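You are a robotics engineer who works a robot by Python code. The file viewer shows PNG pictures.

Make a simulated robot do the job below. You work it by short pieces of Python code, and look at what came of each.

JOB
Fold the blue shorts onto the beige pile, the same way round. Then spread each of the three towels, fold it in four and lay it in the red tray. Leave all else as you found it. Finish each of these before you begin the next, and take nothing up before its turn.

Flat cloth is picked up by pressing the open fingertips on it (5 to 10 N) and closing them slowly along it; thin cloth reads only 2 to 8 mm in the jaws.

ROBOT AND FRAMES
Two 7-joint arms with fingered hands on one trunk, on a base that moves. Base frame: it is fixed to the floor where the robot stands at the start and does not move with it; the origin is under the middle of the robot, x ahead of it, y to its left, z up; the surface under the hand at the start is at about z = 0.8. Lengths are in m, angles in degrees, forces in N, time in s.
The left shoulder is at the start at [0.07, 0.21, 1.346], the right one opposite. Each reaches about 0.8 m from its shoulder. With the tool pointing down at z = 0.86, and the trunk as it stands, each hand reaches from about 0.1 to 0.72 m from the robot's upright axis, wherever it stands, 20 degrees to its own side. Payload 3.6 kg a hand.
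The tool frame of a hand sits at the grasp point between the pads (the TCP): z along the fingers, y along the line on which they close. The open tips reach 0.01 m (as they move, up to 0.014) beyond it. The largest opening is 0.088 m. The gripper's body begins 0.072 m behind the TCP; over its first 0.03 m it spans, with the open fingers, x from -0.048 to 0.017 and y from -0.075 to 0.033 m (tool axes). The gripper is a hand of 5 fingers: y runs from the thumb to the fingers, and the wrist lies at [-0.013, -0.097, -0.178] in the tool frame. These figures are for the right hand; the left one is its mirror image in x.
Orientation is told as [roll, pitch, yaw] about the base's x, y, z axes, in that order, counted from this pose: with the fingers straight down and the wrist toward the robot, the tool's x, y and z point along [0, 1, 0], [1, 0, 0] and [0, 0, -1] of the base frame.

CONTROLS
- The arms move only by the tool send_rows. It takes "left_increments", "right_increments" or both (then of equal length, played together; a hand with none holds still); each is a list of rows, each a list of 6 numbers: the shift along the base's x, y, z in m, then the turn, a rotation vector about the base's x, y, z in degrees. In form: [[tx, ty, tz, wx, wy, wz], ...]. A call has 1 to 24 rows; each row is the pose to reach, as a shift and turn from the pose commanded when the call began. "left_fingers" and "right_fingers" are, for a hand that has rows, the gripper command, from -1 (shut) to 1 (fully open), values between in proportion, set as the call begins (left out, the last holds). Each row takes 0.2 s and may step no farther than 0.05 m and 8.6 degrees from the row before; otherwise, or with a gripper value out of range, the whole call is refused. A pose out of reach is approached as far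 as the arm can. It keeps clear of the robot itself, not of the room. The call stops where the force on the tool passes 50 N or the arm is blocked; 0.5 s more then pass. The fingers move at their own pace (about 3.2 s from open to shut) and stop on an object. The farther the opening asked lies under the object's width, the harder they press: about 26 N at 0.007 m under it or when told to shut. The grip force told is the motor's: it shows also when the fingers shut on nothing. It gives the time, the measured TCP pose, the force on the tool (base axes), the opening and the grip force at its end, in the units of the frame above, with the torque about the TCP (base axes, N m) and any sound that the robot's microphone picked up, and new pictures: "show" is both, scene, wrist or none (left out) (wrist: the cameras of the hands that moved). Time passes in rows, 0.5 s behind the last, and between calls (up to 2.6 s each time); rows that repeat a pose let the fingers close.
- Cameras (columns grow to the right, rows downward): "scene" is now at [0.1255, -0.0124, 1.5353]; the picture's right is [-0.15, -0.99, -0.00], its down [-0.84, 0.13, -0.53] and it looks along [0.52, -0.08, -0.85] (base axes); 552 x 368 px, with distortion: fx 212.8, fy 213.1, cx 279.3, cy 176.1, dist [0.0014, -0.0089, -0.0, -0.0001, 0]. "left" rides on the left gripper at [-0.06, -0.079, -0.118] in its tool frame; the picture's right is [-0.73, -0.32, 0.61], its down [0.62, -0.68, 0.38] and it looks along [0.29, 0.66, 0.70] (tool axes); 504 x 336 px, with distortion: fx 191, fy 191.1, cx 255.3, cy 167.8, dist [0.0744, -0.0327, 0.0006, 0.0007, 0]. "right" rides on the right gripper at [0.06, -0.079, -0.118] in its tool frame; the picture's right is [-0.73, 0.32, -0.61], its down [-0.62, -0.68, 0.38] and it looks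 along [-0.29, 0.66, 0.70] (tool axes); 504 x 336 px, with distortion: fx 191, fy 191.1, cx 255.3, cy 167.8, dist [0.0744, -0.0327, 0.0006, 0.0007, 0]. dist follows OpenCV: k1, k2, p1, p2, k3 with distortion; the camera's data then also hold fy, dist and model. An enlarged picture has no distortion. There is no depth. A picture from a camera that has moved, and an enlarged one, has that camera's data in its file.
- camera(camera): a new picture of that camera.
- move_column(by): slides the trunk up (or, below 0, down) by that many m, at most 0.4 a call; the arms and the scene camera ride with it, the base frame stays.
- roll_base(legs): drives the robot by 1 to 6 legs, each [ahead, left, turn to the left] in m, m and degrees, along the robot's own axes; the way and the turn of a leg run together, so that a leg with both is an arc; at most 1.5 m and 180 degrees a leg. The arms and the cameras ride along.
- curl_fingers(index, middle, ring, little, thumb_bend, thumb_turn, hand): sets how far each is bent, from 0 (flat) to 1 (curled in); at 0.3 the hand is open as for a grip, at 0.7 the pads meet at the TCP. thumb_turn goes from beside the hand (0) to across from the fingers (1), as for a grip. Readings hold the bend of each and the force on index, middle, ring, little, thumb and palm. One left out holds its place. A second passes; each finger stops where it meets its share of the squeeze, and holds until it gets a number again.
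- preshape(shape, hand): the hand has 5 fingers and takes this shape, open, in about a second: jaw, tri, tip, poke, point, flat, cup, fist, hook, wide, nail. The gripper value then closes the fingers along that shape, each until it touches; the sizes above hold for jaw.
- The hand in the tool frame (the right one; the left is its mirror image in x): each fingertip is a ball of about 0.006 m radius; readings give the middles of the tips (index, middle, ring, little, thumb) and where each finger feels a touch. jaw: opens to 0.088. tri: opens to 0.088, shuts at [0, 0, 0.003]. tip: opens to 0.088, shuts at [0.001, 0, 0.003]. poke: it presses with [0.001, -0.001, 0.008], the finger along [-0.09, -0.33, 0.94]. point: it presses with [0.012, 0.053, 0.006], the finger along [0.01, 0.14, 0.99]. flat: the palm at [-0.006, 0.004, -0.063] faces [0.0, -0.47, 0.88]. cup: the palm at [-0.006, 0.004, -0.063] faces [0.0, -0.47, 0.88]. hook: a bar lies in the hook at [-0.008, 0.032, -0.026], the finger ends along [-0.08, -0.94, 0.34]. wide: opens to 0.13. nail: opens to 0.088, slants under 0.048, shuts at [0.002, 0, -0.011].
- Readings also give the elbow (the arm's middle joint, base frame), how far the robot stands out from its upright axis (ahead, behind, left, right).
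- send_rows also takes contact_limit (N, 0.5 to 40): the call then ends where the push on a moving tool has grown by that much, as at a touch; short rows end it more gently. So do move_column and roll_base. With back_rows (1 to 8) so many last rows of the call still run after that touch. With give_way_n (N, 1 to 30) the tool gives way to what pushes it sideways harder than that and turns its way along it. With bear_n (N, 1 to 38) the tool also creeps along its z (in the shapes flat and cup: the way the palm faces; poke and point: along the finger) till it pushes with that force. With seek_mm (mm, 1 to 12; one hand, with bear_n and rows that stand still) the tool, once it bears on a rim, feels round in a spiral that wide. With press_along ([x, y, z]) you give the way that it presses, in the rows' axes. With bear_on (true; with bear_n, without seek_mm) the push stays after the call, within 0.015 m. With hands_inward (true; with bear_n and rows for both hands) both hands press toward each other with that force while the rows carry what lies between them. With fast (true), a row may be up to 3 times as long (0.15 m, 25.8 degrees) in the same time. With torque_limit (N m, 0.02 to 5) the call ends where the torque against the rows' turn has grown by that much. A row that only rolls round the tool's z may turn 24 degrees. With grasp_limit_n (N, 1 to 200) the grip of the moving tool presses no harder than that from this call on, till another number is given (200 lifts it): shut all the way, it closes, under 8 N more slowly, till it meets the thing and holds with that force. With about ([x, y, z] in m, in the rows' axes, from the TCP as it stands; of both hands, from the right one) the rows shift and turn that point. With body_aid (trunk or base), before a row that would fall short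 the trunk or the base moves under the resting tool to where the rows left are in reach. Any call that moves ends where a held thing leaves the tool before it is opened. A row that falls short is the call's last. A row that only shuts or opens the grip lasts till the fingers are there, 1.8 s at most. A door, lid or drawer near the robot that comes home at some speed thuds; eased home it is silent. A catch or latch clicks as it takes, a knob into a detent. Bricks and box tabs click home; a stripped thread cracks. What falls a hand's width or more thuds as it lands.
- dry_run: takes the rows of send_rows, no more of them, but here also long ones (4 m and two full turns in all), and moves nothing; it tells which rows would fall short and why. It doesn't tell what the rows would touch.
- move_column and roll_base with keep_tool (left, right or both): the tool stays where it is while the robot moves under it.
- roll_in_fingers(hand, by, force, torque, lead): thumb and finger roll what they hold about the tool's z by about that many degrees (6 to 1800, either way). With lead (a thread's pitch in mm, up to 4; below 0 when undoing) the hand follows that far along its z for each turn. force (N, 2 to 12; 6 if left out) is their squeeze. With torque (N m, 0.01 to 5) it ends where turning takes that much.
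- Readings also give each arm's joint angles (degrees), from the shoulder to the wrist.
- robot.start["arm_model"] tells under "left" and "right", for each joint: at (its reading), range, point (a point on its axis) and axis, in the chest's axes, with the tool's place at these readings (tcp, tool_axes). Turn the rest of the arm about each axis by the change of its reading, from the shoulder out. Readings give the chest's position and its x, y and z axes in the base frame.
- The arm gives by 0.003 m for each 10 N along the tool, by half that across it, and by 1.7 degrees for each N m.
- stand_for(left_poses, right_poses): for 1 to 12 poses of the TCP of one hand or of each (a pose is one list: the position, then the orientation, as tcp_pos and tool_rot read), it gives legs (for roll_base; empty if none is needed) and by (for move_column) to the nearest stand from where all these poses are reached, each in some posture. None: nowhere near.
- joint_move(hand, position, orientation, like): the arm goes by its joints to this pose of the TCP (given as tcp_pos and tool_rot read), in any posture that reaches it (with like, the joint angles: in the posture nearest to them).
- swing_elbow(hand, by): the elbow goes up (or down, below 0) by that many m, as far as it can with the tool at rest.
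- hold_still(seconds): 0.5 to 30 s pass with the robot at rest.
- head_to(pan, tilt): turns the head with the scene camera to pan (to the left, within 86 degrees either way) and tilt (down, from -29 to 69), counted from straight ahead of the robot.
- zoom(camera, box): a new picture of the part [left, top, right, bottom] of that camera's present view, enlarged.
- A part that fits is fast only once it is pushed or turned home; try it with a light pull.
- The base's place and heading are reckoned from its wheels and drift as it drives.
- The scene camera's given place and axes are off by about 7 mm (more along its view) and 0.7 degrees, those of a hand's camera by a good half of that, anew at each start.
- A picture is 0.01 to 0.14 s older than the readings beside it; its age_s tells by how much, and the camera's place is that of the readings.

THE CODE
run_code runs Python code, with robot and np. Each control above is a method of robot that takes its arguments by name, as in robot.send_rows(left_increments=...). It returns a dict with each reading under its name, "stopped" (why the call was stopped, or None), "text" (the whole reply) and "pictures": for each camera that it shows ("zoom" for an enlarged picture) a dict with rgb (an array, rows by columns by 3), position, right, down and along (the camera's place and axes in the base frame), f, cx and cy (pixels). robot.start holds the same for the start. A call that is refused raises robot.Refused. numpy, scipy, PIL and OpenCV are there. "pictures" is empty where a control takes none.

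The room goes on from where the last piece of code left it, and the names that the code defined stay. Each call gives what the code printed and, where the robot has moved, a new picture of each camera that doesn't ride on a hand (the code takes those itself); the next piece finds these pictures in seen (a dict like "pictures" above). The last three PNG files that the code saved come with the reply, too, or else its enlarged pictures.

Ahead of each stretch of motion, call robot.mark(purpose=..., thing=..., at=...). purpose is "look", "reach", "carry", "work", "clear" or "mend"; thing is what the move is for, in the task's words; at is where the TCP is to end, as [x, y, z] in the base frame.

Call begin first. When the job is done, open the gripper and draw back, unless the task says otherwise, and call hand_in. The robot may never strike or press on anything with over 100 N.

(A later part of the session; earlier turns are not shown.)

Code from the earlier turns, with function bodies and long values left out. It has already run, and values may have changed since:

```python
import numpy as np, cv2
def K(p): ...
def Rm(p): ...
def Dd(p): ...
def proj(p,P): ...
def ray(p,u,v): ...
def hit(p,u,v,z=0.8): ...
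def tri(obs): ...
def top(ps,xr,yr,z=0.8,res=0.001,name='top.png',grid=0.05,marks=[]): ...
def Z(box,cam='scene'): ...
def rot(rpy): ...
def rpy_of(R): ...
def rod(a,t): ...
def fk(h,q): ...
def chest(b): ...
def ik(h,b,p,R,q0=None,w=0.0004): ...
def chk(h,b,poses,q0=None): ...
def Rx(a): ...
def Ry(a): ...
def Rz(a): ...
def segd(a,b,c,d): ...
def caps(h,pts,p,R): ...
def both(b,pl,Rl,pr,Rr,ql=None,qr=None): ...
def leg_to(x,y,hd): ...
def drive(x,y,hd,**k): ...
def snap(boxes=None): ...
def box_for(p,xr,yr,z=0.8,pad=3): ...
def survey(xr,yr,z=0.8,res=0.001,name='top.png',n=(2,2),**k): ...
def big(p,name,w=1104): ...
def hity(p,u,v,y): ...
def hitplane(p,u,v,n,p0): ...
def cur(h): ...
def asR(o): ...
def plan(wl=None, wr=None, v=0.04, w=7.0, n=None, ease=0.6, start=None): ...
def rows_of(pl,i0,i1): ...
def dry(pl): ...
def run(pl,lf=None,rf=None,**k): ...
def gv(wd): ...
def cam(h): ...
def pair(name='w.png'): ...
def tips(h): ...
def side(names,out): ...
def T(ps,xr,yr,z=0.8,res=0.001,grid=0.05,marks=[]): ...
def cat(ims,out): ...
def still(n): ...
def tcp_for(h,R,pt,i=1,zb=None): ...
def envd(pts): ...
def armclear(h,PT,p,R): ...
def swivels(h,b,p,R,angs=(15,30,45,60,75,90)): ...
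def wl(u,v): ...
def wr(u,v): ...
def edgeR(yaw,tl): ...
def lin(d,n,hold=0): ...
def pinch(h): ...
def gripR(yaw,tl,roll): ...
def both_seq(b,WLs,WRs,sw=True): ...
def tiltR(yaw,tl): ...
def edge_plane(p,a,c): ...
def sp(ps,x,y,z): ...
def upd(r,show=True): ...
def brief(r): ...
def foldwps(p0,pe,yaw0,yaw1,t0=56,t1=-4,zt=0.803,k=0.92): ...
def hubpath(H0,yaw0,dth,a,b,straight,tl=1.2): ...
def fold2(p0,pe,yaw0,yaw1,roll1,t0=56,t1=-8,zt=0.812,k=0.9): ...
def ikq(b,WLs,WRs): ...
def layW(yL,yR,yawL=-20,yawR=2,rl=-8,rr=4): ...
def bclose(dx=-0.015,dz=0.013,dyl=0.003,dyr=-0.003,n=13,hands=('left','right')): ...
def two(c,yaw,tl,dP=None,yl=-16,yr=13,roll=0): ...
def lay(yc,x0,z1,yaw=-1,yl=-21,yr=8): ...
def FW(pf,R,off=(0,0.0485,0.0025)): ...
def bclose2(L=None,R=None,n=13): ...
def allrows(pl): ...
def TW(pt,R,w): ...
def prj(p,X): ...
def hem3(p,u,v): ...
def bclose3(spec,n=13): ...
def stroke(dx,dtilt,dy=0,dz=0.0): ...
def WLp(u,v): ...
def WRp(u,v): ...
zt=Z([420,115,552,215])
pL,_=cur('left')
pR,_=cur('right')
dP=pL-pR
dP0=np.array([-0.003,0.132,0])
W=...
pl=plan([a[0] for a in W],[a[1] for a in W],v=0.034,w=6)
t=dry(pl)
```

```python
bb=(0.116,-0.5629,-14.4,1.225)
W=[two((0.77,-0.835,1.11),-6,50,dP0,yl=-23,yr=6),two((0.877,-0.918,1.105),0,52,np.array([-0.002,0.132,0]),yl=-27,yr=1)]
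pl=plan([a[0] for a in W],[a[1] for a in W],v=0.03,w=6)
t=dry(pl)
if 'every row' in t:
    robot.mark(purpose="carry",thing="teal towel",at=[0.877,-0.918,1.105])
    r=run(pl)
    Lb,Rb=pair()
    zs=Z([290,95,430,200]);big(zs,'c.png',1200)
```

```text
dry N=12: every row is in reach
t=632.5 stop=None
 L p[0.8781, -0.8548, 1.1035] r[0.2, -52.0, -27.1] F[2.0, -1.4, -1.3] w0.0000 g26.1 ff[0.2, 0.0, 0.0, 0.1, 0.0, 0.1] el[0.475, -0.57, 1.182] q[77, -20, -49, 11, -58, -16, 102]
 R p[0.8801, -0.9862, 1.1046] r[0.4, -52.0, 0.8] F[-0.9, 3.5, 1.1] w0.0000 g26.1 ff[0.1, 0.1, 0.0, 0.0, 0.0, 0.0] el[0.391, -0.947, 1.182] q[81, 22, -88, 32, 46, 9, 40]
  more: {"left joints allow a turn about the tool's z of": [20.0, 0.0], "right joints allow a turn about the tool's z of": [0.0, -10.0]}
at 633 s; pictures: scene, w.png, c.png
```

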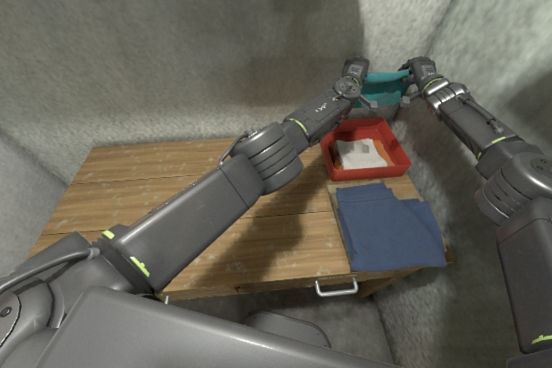

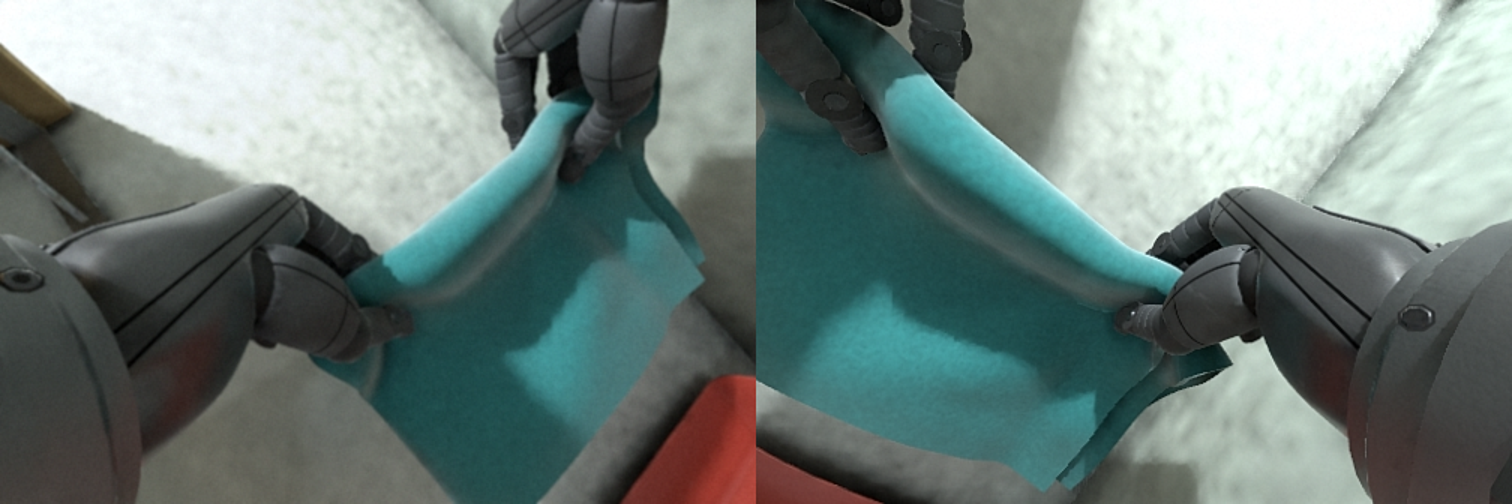

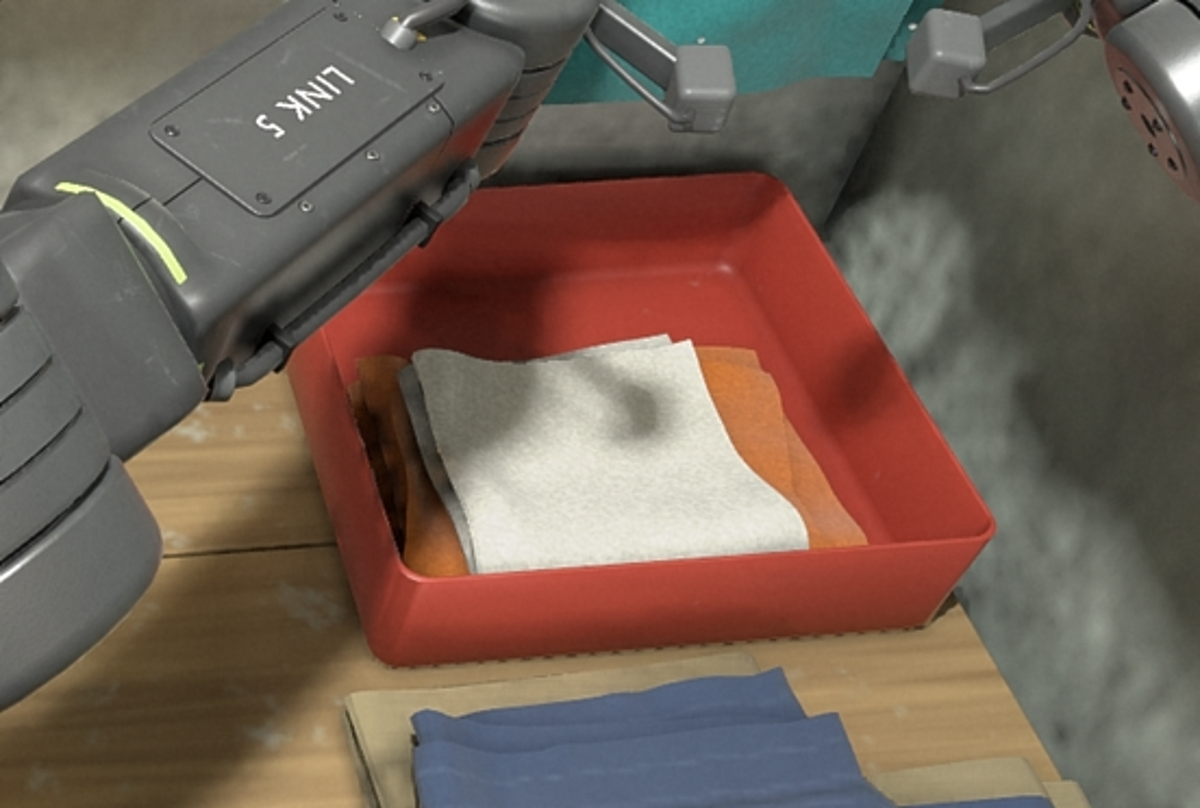

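```python
sc=zs['rgb'].shape[1]/1200
for nm,(u,v),z in [('rim NL',(408,575),0.867),('rim NR',(992,533),0.867),('rim FR',(772,174),0.867),('rim far',(480,188),0.867),('rim left',(325,335),0.867),('white FL',(415,352),0.85),('white FR',(690,340),0.842),('white NR',(808,548),0.86),('orange FR',(755,350),0.82),('orange FL',(360,358),0.825)]:
    print(nm,np.round(hit(zs,u*sc,v*sc,z),3))
print('hem R corner',np.round(tri([WLp(703,278),WRp(1045,490),(zs,872*sc,76*sc)]),4))
print('hem R corner2',np.round(tri([WLp(703,260),WRp(1068,490)]),4))
for u,v in [(756,382),(880,438),(1010,462)]:
    print(np.round(hitplane(*WRp(u,v),[1,0,0],[0.888,0,0]),4))
for u,v in [(545,104),(650,100),(750,90)]:
    print('S',np.round(hitplane(zs,u*sc,v*sc,[1,0,0],[0.888,0,0]),4))
```

```text
rim NL [ 0.702 -0.793  0.867]
rim NR [ 0.715 -1.06   0.867]
rim FR [ 0.976 -1.05   0.867]
rim far [ 0.971 -0.887  0.867]
rim left [ 0.858 -0.783  0.867]
white FL [ 0.862 -0.833  0.85 ]
white FR [ 0.874 -0.981  0.842]
white NR [ 0.716 -0.979  0.86 ]
orange FR [ 0.888 -1.028  0.82 ]
orange FL [ 0.886 -0.814  0.825]
hem R corner [ 0.893  -1.0193  0.9916]
hem R corner2 [ 0.8941 -1.0288  1.001 ]
[ 0.888  -0.8806  0.9873]
[ 0.888  -0.9327  0.9901]
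[ 0.888  -0.9886  1.0053]
S [ 0.888  -0.8715  0.9772]
S [ 0.888  -0.92    0.9778]
S [ 0.888  -0.9649  0.9817]
at 633 s; pictures: none, as the robot has not moved
```

```python
robot.mark(purpose="carry",thing="teal towel",at=[0.879,-0.92,0.977])
r=upd(robot.move_column(by=-0.128)); print(r['chest position'])
Lb,Rb=pair()
zs=Z([290,70,440,190]);big(zs,'c.png',1200)
bb=(0.116,-0.5629,-14.4,r['chest position'][2])
d0=np.array([-0.002,0.132,0])
W=[two(c,0,tl,d0,yl=-27,yr=1) for c,tl in [((0.869,-0.919,0.947),47),((0.845,-0.919,0.918),40),((0.815,-0.919,0.897),32),((0.787,-0.919,0.886),26)]]
pl=plan([a[0] for a in W],[a[1] for a in W],v=0.016,w=4)
t=dry(pl)
both_seq(bb,[a[0] for a in W],[a[1] for a in W],sw=False)
```

```text
t=635.2 stop=None
 L p[0.8775, -0.8549, 0.9772] r[0.3, -52.0, -27.2] F[2.4, -0.6, -1.5] w0.0000 g25.5 ff[0.1, 0.1, 0.1, 0.0, 0.0, 0.1] el[0.475, -0.571, 1.054] q[78, -20, -52, 11, -56, -16, 102]
 R p[0.8797, -0.9859, 0.9771] r[0.3, -52.0, 0.8] F[-0.3, 2.7, 1.1] w0.0000 g26.0 ff[0.0, 0.0, 0.0, 0.0, 0.0, 0.0] el[0.391, -0.947, 1.052] q[81, 22, -87, 32, 44, 9, 41]
[0.1202, -0.5686, 1.0966]
dry N=10: every row is in reach
L 0.001 0.1 [ 76 -21 -48  10 -46 -15  89] [ 0.47 -0.57  1.05] | R 0.000 0.0 [ 82  23 -96  32  45   8  48] [ 0.39 -0.95  1.05] clear 0.042
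L 0.000 0.0 [ 68 -14 -50  31 -17 -28  60] [ 0.48 -0.54  1.01] | R 0.000 0.0 [ 83  29 -99  44  46   1  49] [ 0.37 -0.97  1.06] clear 0.040
L 0.000 0.0 [ 65 -12 -51  41  -5 -39  49] [ 0.48 -0.53  0.99] | R 0.000 0.0 [  89   33 -111   54   53   -4   51] [ 0.36 -0.99  1.08] clear 0.037
L 0.000 0.0 [ 63 -11 -51  48   0 -48  45] [ 0.48 -0.53  0.98] | R 0.000 0.0 [  95   36 -120   62   61   -7   49] [ 0.35 -1.01  1.1 ] clear 0.034
at 636 s; pictures: scene, w.png, c.png
```

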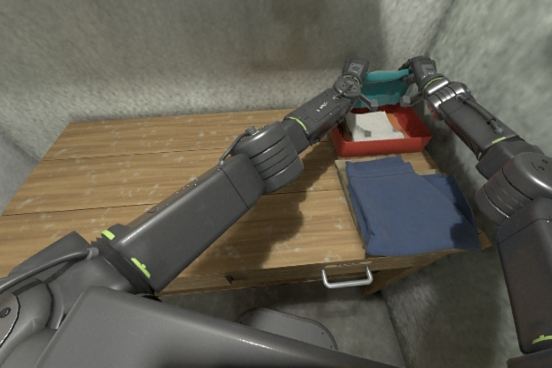

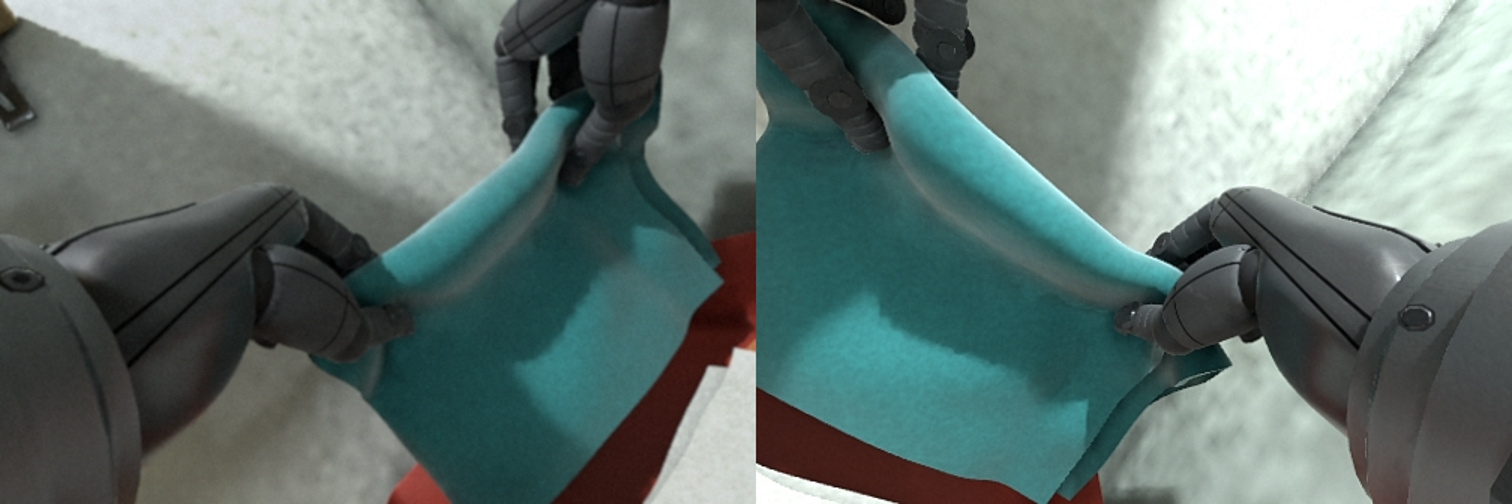

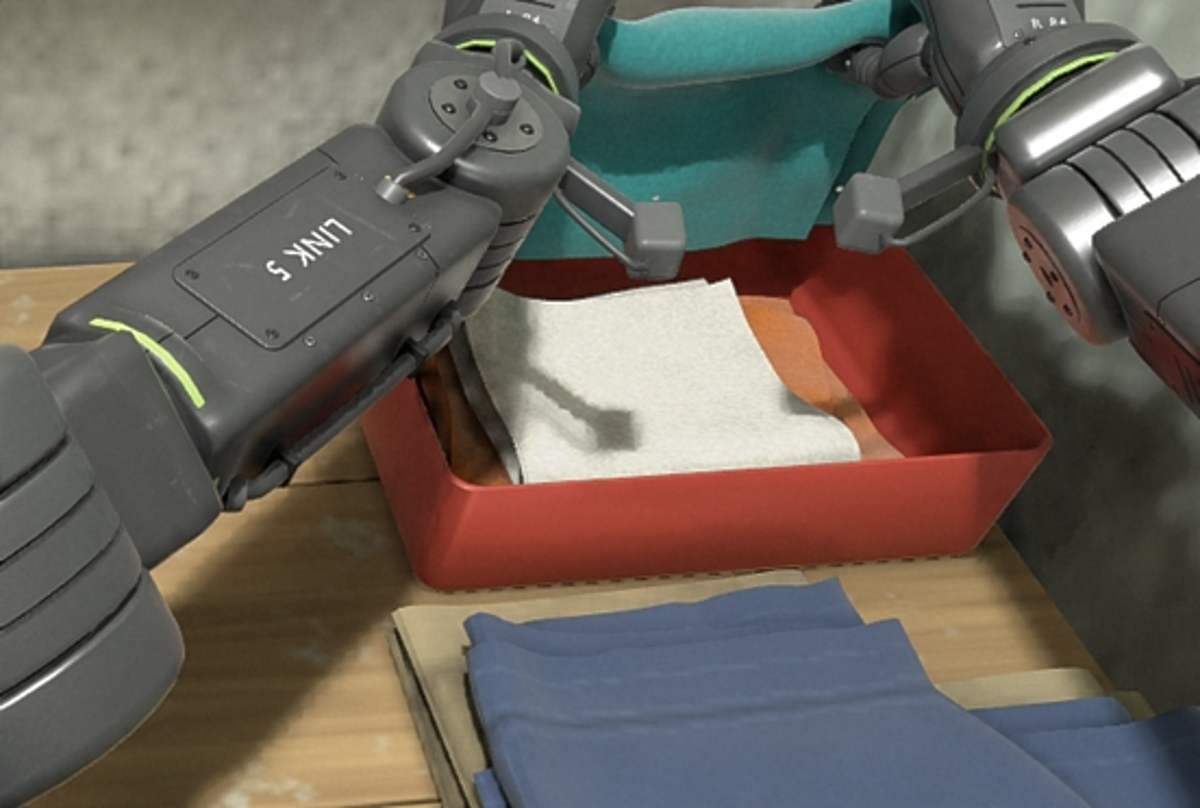

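```python
robot.mark(purpose="carry",thing="teal towel",at=[0.787,-0.919,0.886])
r=run(pl)
Lb,Rb=pair()
zs=Z([290,70,440,190]);big(zs,'c.png',1200)
```

```text
t=638.6 stop=None
 L p[0.7826, -0.852, 0.8841] r[-0.1, -26.1, -27.3] F[1.8, -4.3, -0.4] w0.0000 g26.7 ff[0.0, 0.0, 0.0, 0.1, 0.0, 0.0] el[0.51, -0.5, 1.023] q[75, -4, -82, 52, 18, -47, 66]
 R p[0.7868, -0.9838, 0.8845] r[0.3, -26.1, 0.8] F[0.3, 4.8, 0.4] w0.0000 g26.2 ff[0.0, 0.1, 0.0, 0.1, 0.0, 0.1] el[0.341, -1.013, 1.097] q[92, 38, -115, 64, 57, -10, 49]
  more: {"left joints allow a turn about the tool's z of": [30.0, -40.0], "right joints allow a turn about the tool's z of": [100.0, 0.0]}
at 639 s; pictures: scene, w.png, c.png
```

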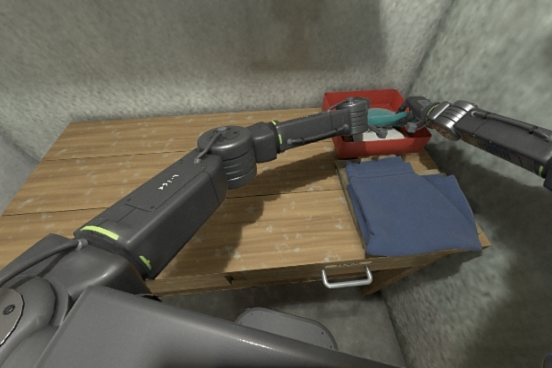

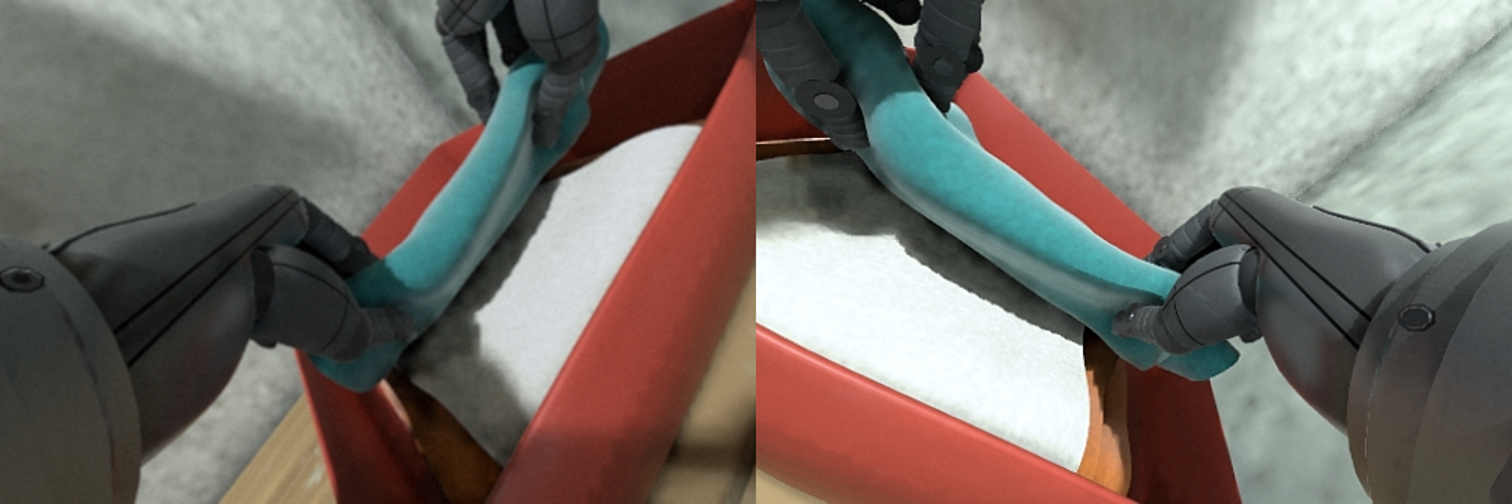

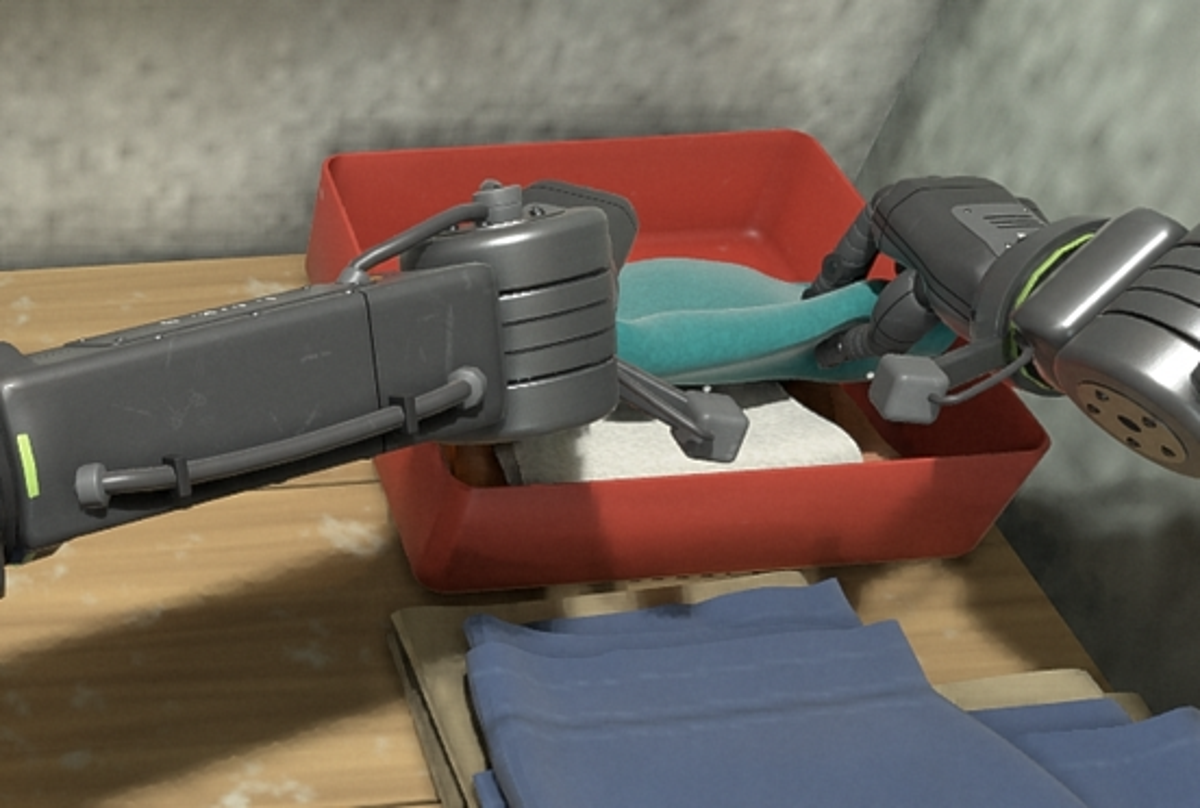

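```python
zs=Z([355,92,415,137]);big(zs,'c.png',1200)
sc=zs['rgb'].shape[1]/1200
```

```text
at 639 s; pictures: c.png
```

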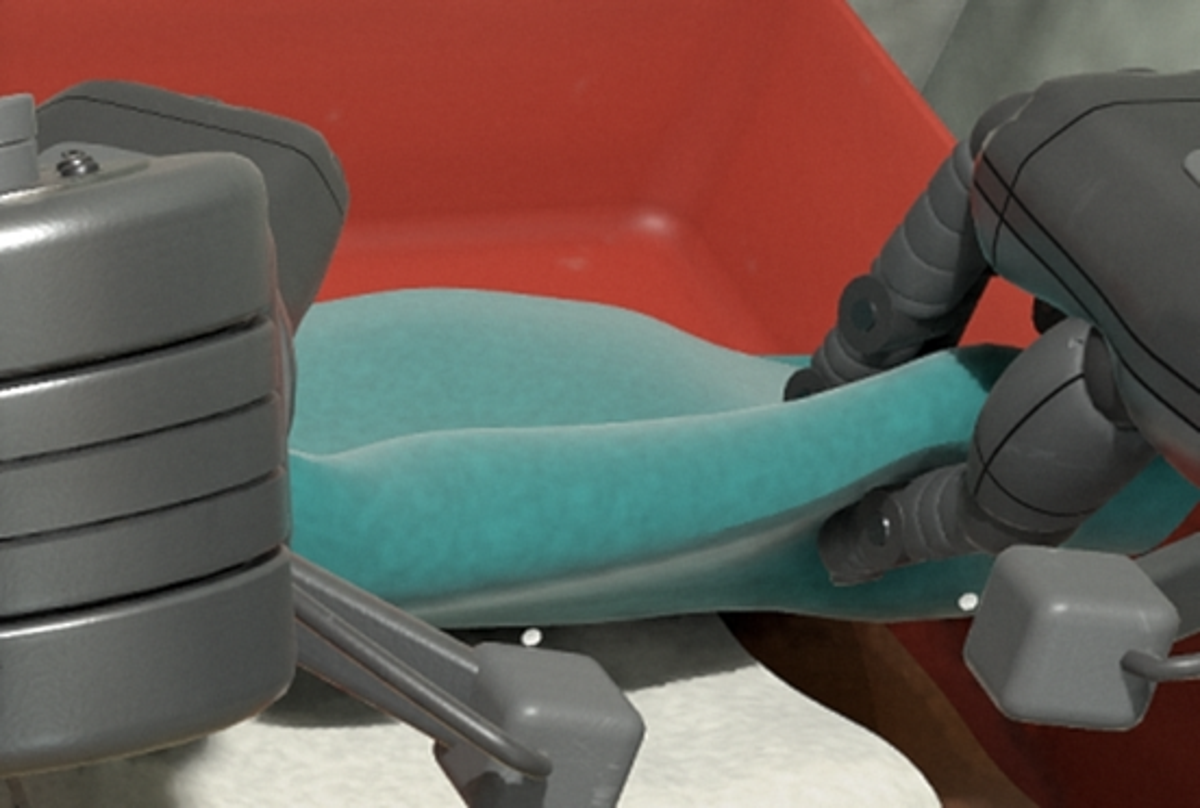

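```python
print(zs['position'])
for u,v in [(320,303),(450,290),(620,308),(760,357)]:
    print([np.round(hit(zs,u*sc,v*sc,z),3) for z in (0.845,0.86,0.875)])
for u,v in [(450,628),(720,612)]:
    print('foot',[np.round(hit(zs,u*sc,v*sc,z),3) for z in (0.85,0.86)])
za=Z([200,30,420,280],'left');zb=Z([0,0,340,280],'right')
big(za,'a.png',1008);big(zb,'b.png',1008)
```

```text
[ 0.2495 -0.5849  1.2949]
[array([ 0.887, -0.931,  0.845]), array([ 0.866, -0.92 ,  0.86 ]), array([ 0.845, -0.908,  0.875])]
[array([ 0.89 , -0.958,  0.845]), array([ 0.869, -0.946,  0.86 ]), array([ 0.847, -0.933,  0.875])]
[array([ 0.883, -0.99 ,  0.845]), array([ 0.862, -0.976,  0.86 ]), array([ 0.841, -0.963,  0.875])]
[array([ 0.866, -1.011,  0.845]), array([ 0.845, -0.997,  0.86 ]), array([ 0.825, -0.983,  0.875])]
foot [array([ 0.782, -0.921,  0.85 ]), array([ 0.77 , -0.913,  0.86 ])]
foot [array([ 0.784, -0.971,  0.85 ]), array([ 0.772, -0.962,  0.86 ])]
at 639 s; pictures: a.png, b.png
```

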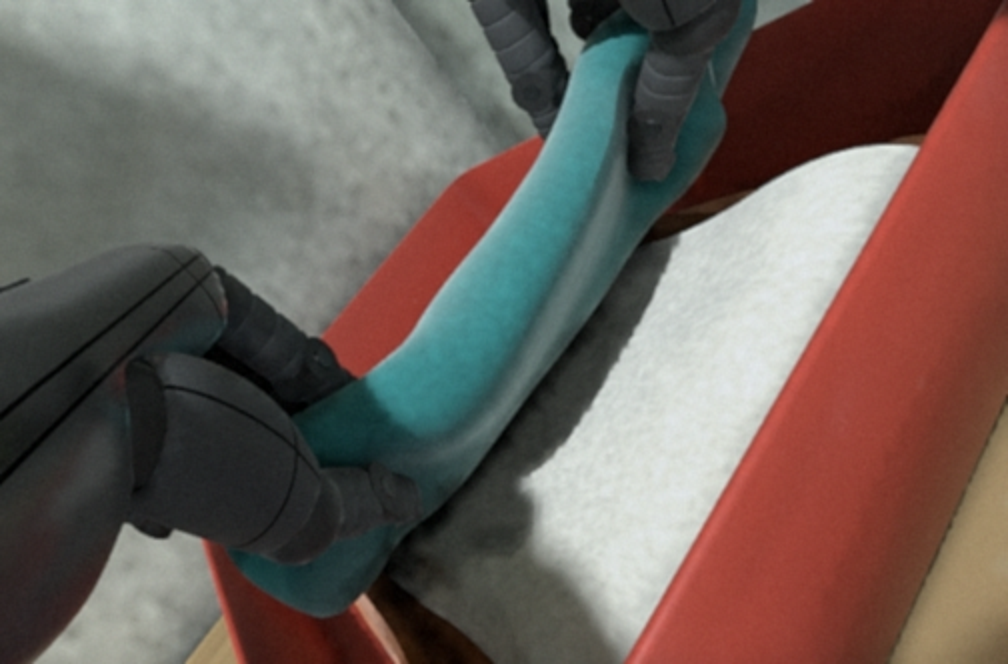

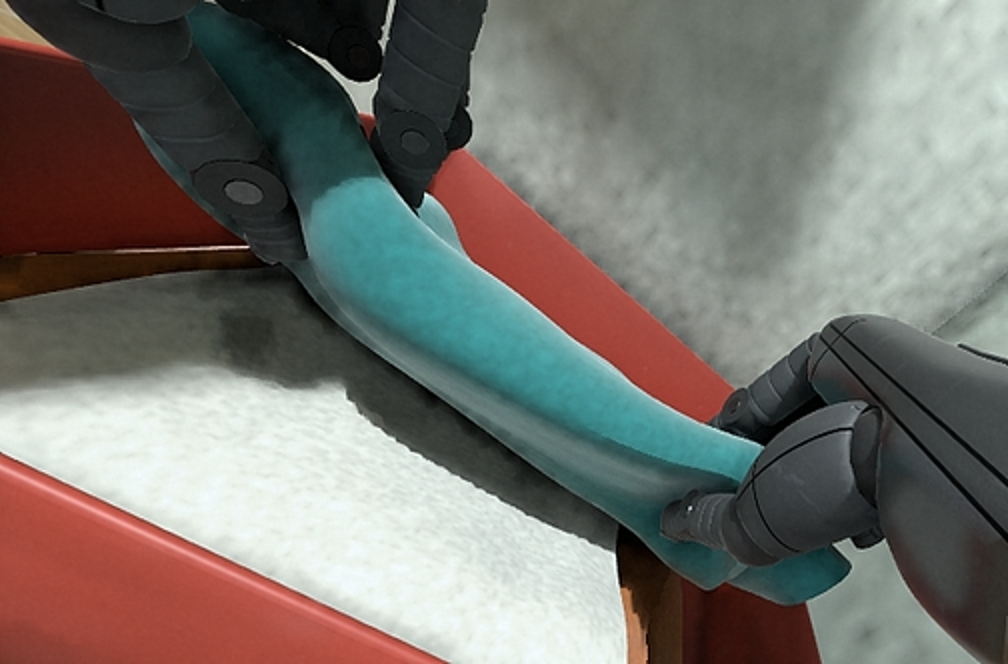

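```python
rows=[[-0.003,0,0,0,0,0],[-0.007,0,-0.001,0,0,0],[-0.010,0,-0.001,0,0,0]]
fs=[0,0.05,0.15,0.32,0.52,0.72,0.88,1]
rl=[[-0.017*f,0.007*f,0.009*f,0,0,0] for f in fs];rr=[[-0.017*f,0.0,0.009*f,0,0,0] for f in fs]
t=robot.dry_run(left_increments=rows+[list(np.add(a,rows[-1])) for a in rl],right_increments=rows+[list(np.add(a,rows[-1])) for a in rr])['text'];print(t[:60])
if 'every row' in t:
    robot.mark(purpose="carry",thing="teal towel",at=[0.775,-0.918,0.883])
    r=upd(robot.send_rows(left_increments=rows,right_increments=rows))
    robot.mark(purpose="clear",thing="teal towel",at=[0.758,-0.915,0.892])
    r=upd(robot.send_rows(left_increments=rl,right_increments=rr,left_fingers=gv(0.046),right_fingers=gv(0.046)))
    print(tips('left'),tips('right'))
    Lb,Rb=pair()
    zs=Z([290,70,440,190]);big(zs,'c.png',1200)
```

```text
every row is in reach
left fingertips at the last pose, as n
t=639.6 stop=None
 L p[0.7727, -0.8514, 0.883] r[-0.1, -26.1, -27.3] F[1.8, -4.0, -0.1] w0.0000 g25.9 ff[0.0, 0.1, 0.1, 0.1, 0.0, 0.1] el[0.514, -0.494, 1.028] q[76, -2, -86, 56, 19, -49, 70]
 R p[0.7766, -0.9831, 0.8838] r[-0.1, -26.0, 1.1] F[1.0, 4.7, 0.4] w0.0000 g26.2 ff[0.0, 0.0, 0.0, 0.0, 0.0, 0.1] el[0.33, -1.023, 1.092] q[91, 40, -111, 68, 52, -13, 51]
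  more: {"left joints allow a turn about the tool's z of": [30.0, -40.0], "right joints allow a turn about the tool's z of": [110.0, 0.0]}
t=643.7 stop=None
 L p[0.7567, -0.8443, 0.8934] r[-0.3, -25.8, -27.0] F[0.8, -0.3, -0.3] w0.0464 g0.0 ff[0.1, 0.0, 0.0, 0.0, 0.1, 0.0] el[0.52, -0.478, 1.029] q[77, 1, -85, 64, 19, -54, 71]
 R p[0.7595, -0.9834, 0.8935] r[-0.2, -26.0, 1.0] F[0.9, 1.5, 0.4] w0.0464 g0.0 ff[0.0, 0.1, 0.1, 0.1, 0.0, 0.0] el[0.313, -1.037, 1.093] q[91, 45, -108, 74, 48, -16, 52]
  more: {"left joints allow a turn about the tool's z of": [40.0, -50.0], "right joints allow a turn about the tool's z of": [120.0, 0.0]}
[[ 0.7778 -0.8628  0.9035]
 [ 0.7845 -0.8505  0.9029]
 [ 0.7433 -0.8136  0.9321]
 [ 0.7459 -0.8035  0.9363]
 [ 0.7331 -0.8332  0.8789]] [[ 0.7871 -0.9753  0.9032]
 [ 0.7869 -0.9898  0.9034]
 [ 0.7341 -1.0051  0.9335]
 [ 0.7306 -1.0133  0.9378]
 [ 0.7336 -0.9839  0.8771]]
at 644 s; pictures: scene, w.png, c.png
```

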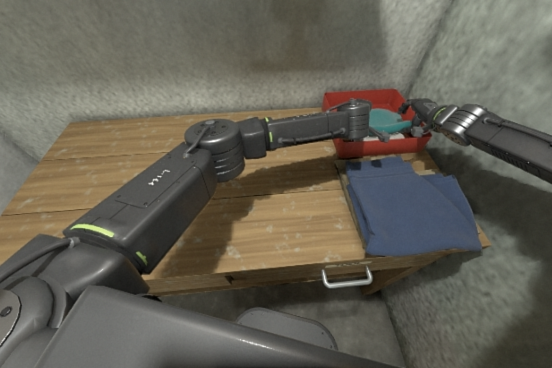

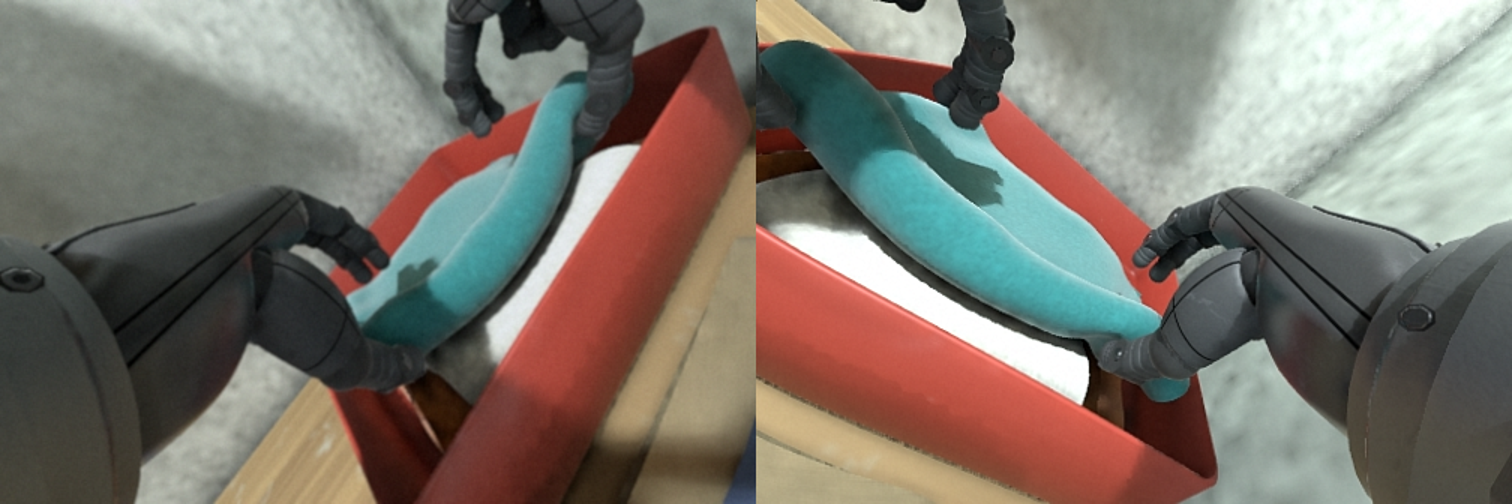

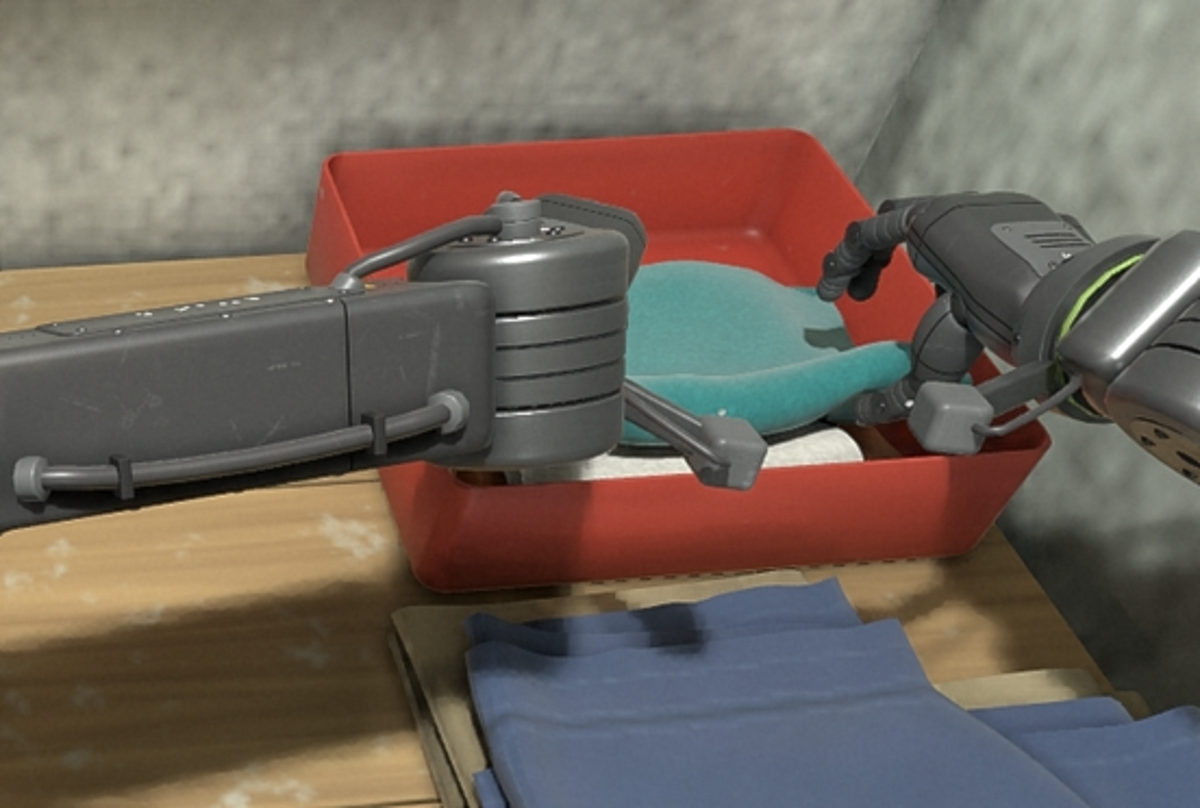

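```python
fs=[0.15,0.35,0.55,0.75,0.9,1]
rl=[[-0.007*f,0.004*f,0.012*f,0,0,0] for f in fs];rr=[[-0.006*f,0.002*f,0.013*f,0,0,0] for f in fs]
robot.mark(purpose="clear",thing="teal towel",at=[0.752,-0.911,0.906])
r=upd(robot.send_rows(left_increments=rl,right_increments=rr,left_fingers=gv(0.076),right_fingers=gv(0.076)))
print(tips('left'),tips('right'))
Lb,Rb=pair()
zs=Z([290,70,440,190]);big(zs,'c.png',1200)
```

```text
t=645.3 stop=None
 L p[0.7497, -0.8401, 0.9058] r[-0.3, -25.8, -27.0] F[0.8, -0.1, -0.1] w0.0752 g0.1 ff[0.1, 0.0, 0.0, 0.0, 0.0, 0.1] el[0.524, -0.47, 1.033] q[78, 2, -84, 68, 19, -57, 71]
 R p[0.7529, -0.9816, 0.9069] r[-0.2, -26.0, 1.1] F[0.0, 1.5, 0.2] w0.0756 g0.1 ff[0.0, 0.0, 0.0, 0.1, 0.0, 0.0] el[0.305, -1.042, 1.1] q[93, 46, -108, 77, 48, -18, 52]
  more: {"left joints allow a turn about the tool's z of": [40.0, -60.0], "right joints allow a turn about the tool's z of": [120.0, 0.0]}
[[ 0.7823 -0.8651  0.9228]
 [ 0.79   -0.8526  0.9223]
 [ 0.7363 -0.8094  0.9445]
 [ 0.7389 -0.7993  0.9487]
 [ 0.7145 -0.8224  0.8836]] [[ 0.7938 -0.9731  0.9233]
 [ 0.7941 -0.9874  0.924 ]
 [ 0.7276 -1.0033  0.9469]
 [ 0.7241 -1.0116  0.9512]
 [ 0.7144 -0.9825  0.8842]]
at 645 s; pictures: scene, w.png, c.png
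```

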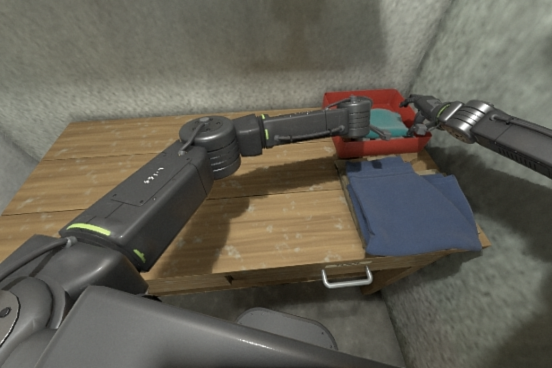

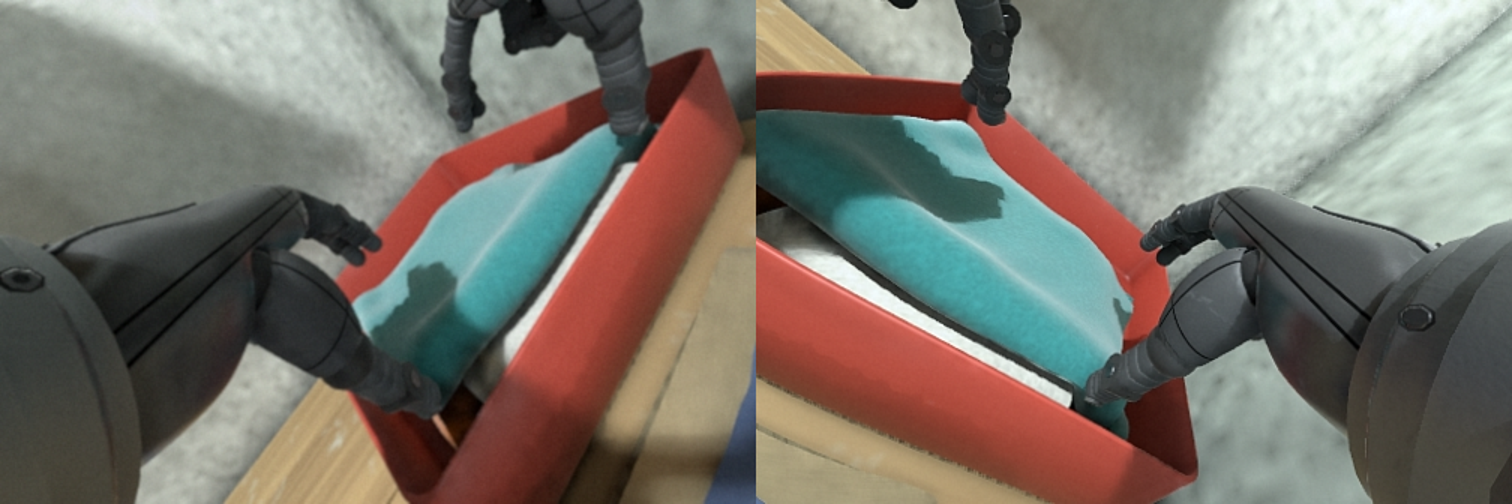

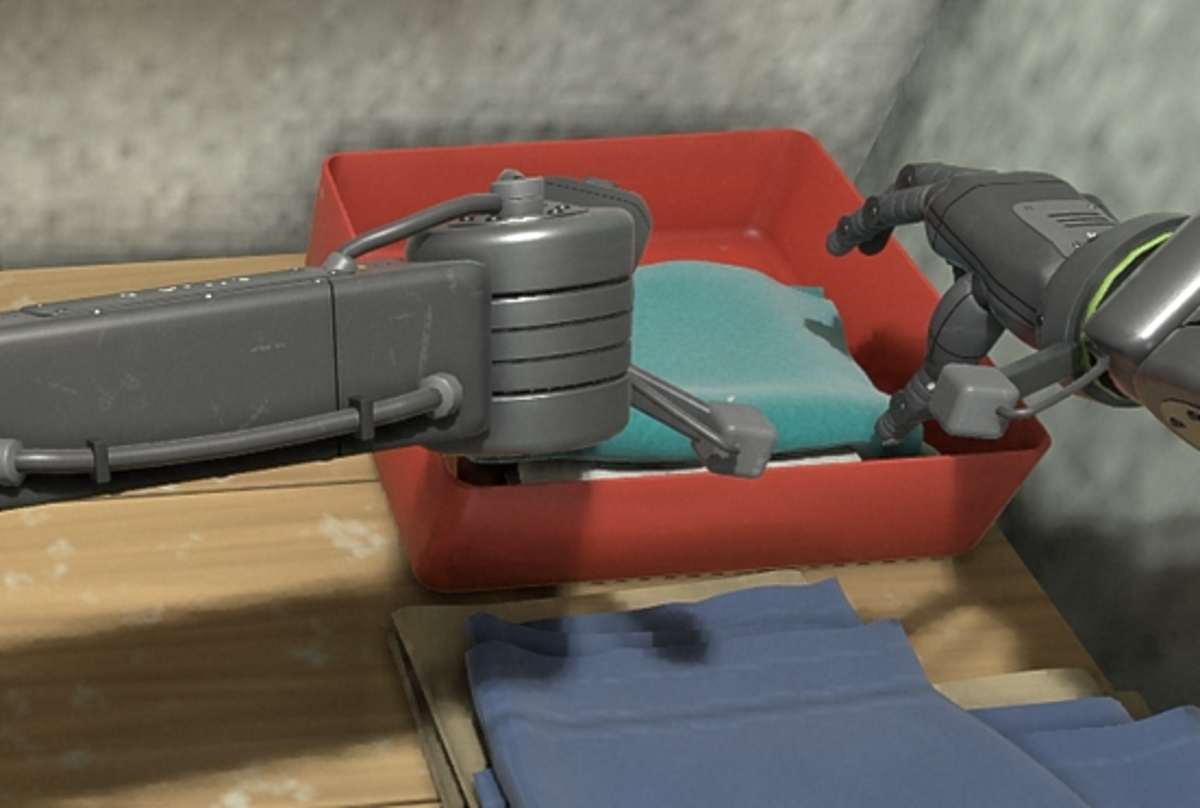

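```python
robot.mark(purpose="clear",thing="teal towel",at=[0.752,-0.911,1.086])
r=upd(robot.move_column(by=0.18)); print(r['chest position'])
Lb,Rb=pair()
zs=Z([300,100,430,200]);big(zs,'c.png',1200)
```

```text
t=647.9 stop=None
 L p[0.7497, -0.8403, 1.0845] r[-0.2, -25.8, -27.1] F[0.6, 0.0, -0.6] w0.0752 g0.1 ff[0.0, 0.0, 0.0, 0.0, 0.0, 0.1] el[0.524, -0.47, 1.215] q[78, 2, -85, 68, 20, -56, 72]
 R p[0.7535, -0.9817, 1.0864] r[-0.2, -26.0, 1.1] F[-0.5, 1.1, -0.3] w0.0756 g0.1 ff[0.0, 0.1, 0.0, 0.0, 0.0, 0.0] el[0.306, -1.041, 1.281] q[93, 46, -108, 77, 48, -18, 52]
[0.12, -0.569, 1.2774]
at 648 s; pictures: scene, w.png, c.png
```

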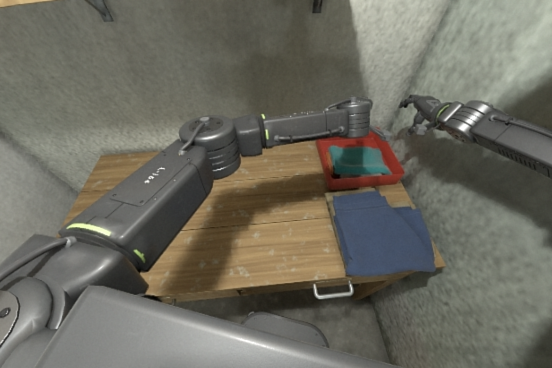

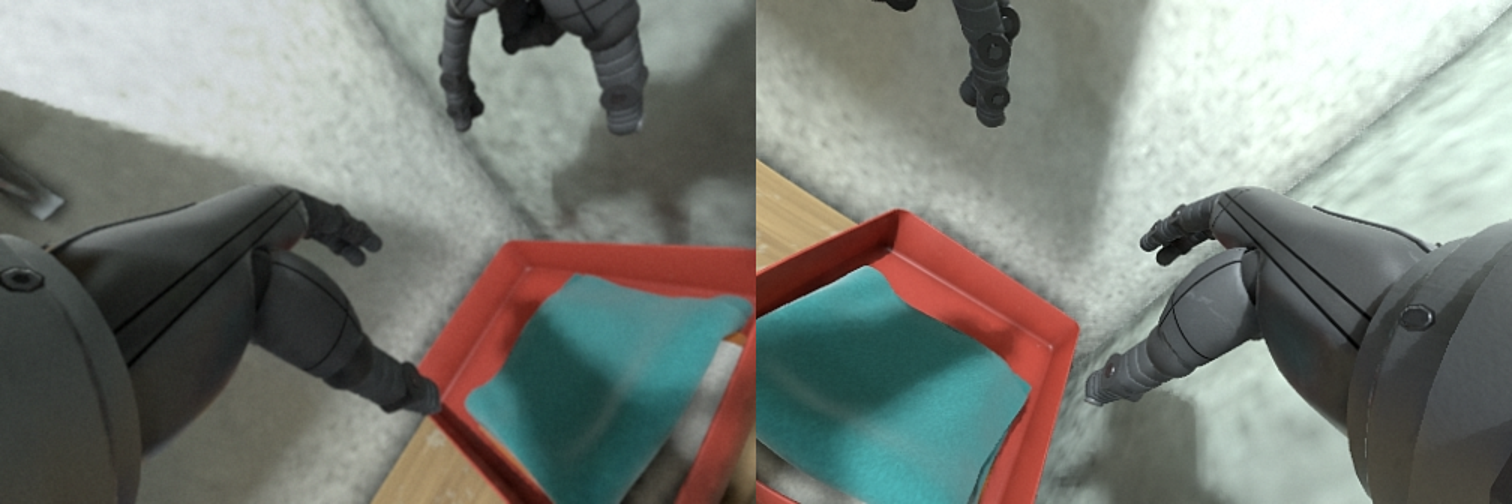

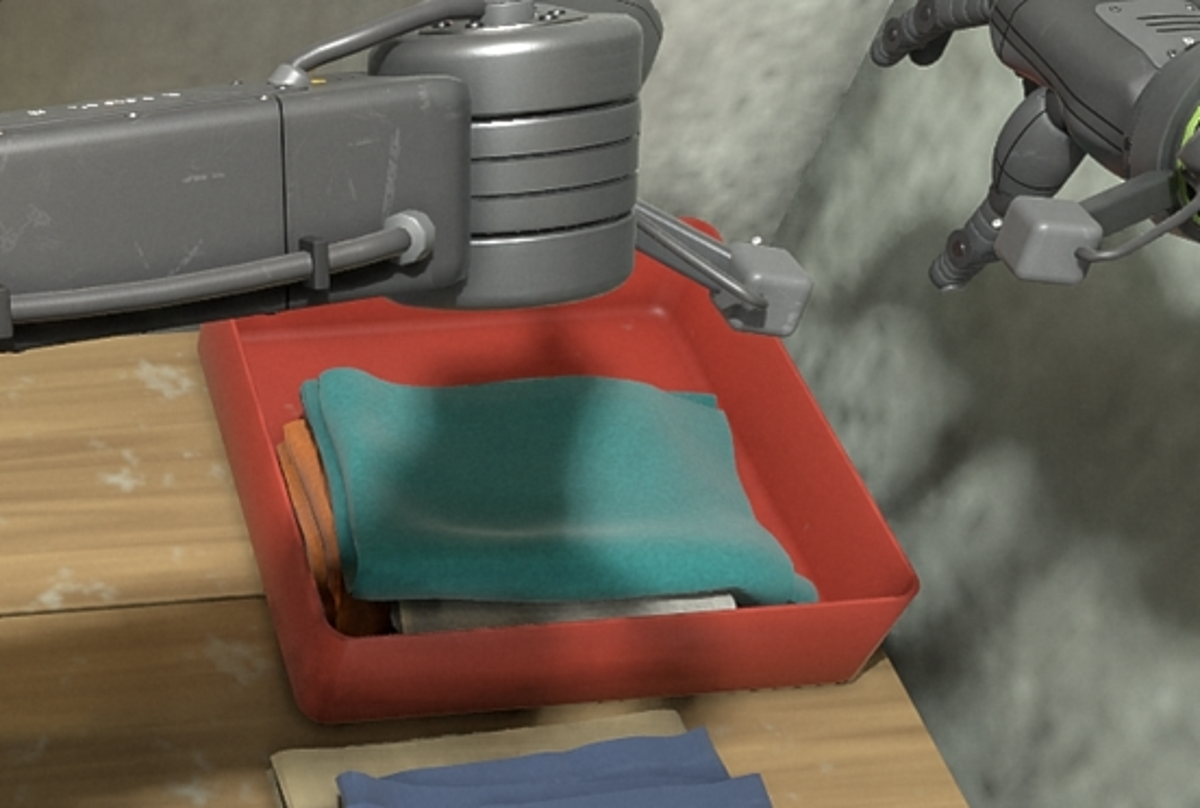

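```python
za=Z([270,140,504,336],'left');zb=Z([0,130,230,336],'right')
big(za,'a.png',1008);big(zb,'b.png',1008)
ps,raw=survey((0.33,1.0),(-1.15,-0.68),z=0.85,res=0.0007)
print(np.round(tri([(Lb,745/1.5,298/1.5),(zs,815*zs['rgb'].shape[1]/1200,590*zs['rgb'].shape[1]/1200)]),3))
```

```text
[ 0.724 -1.022  0.861]
at 648 s; pictures: a.png, b.png, top.png
```

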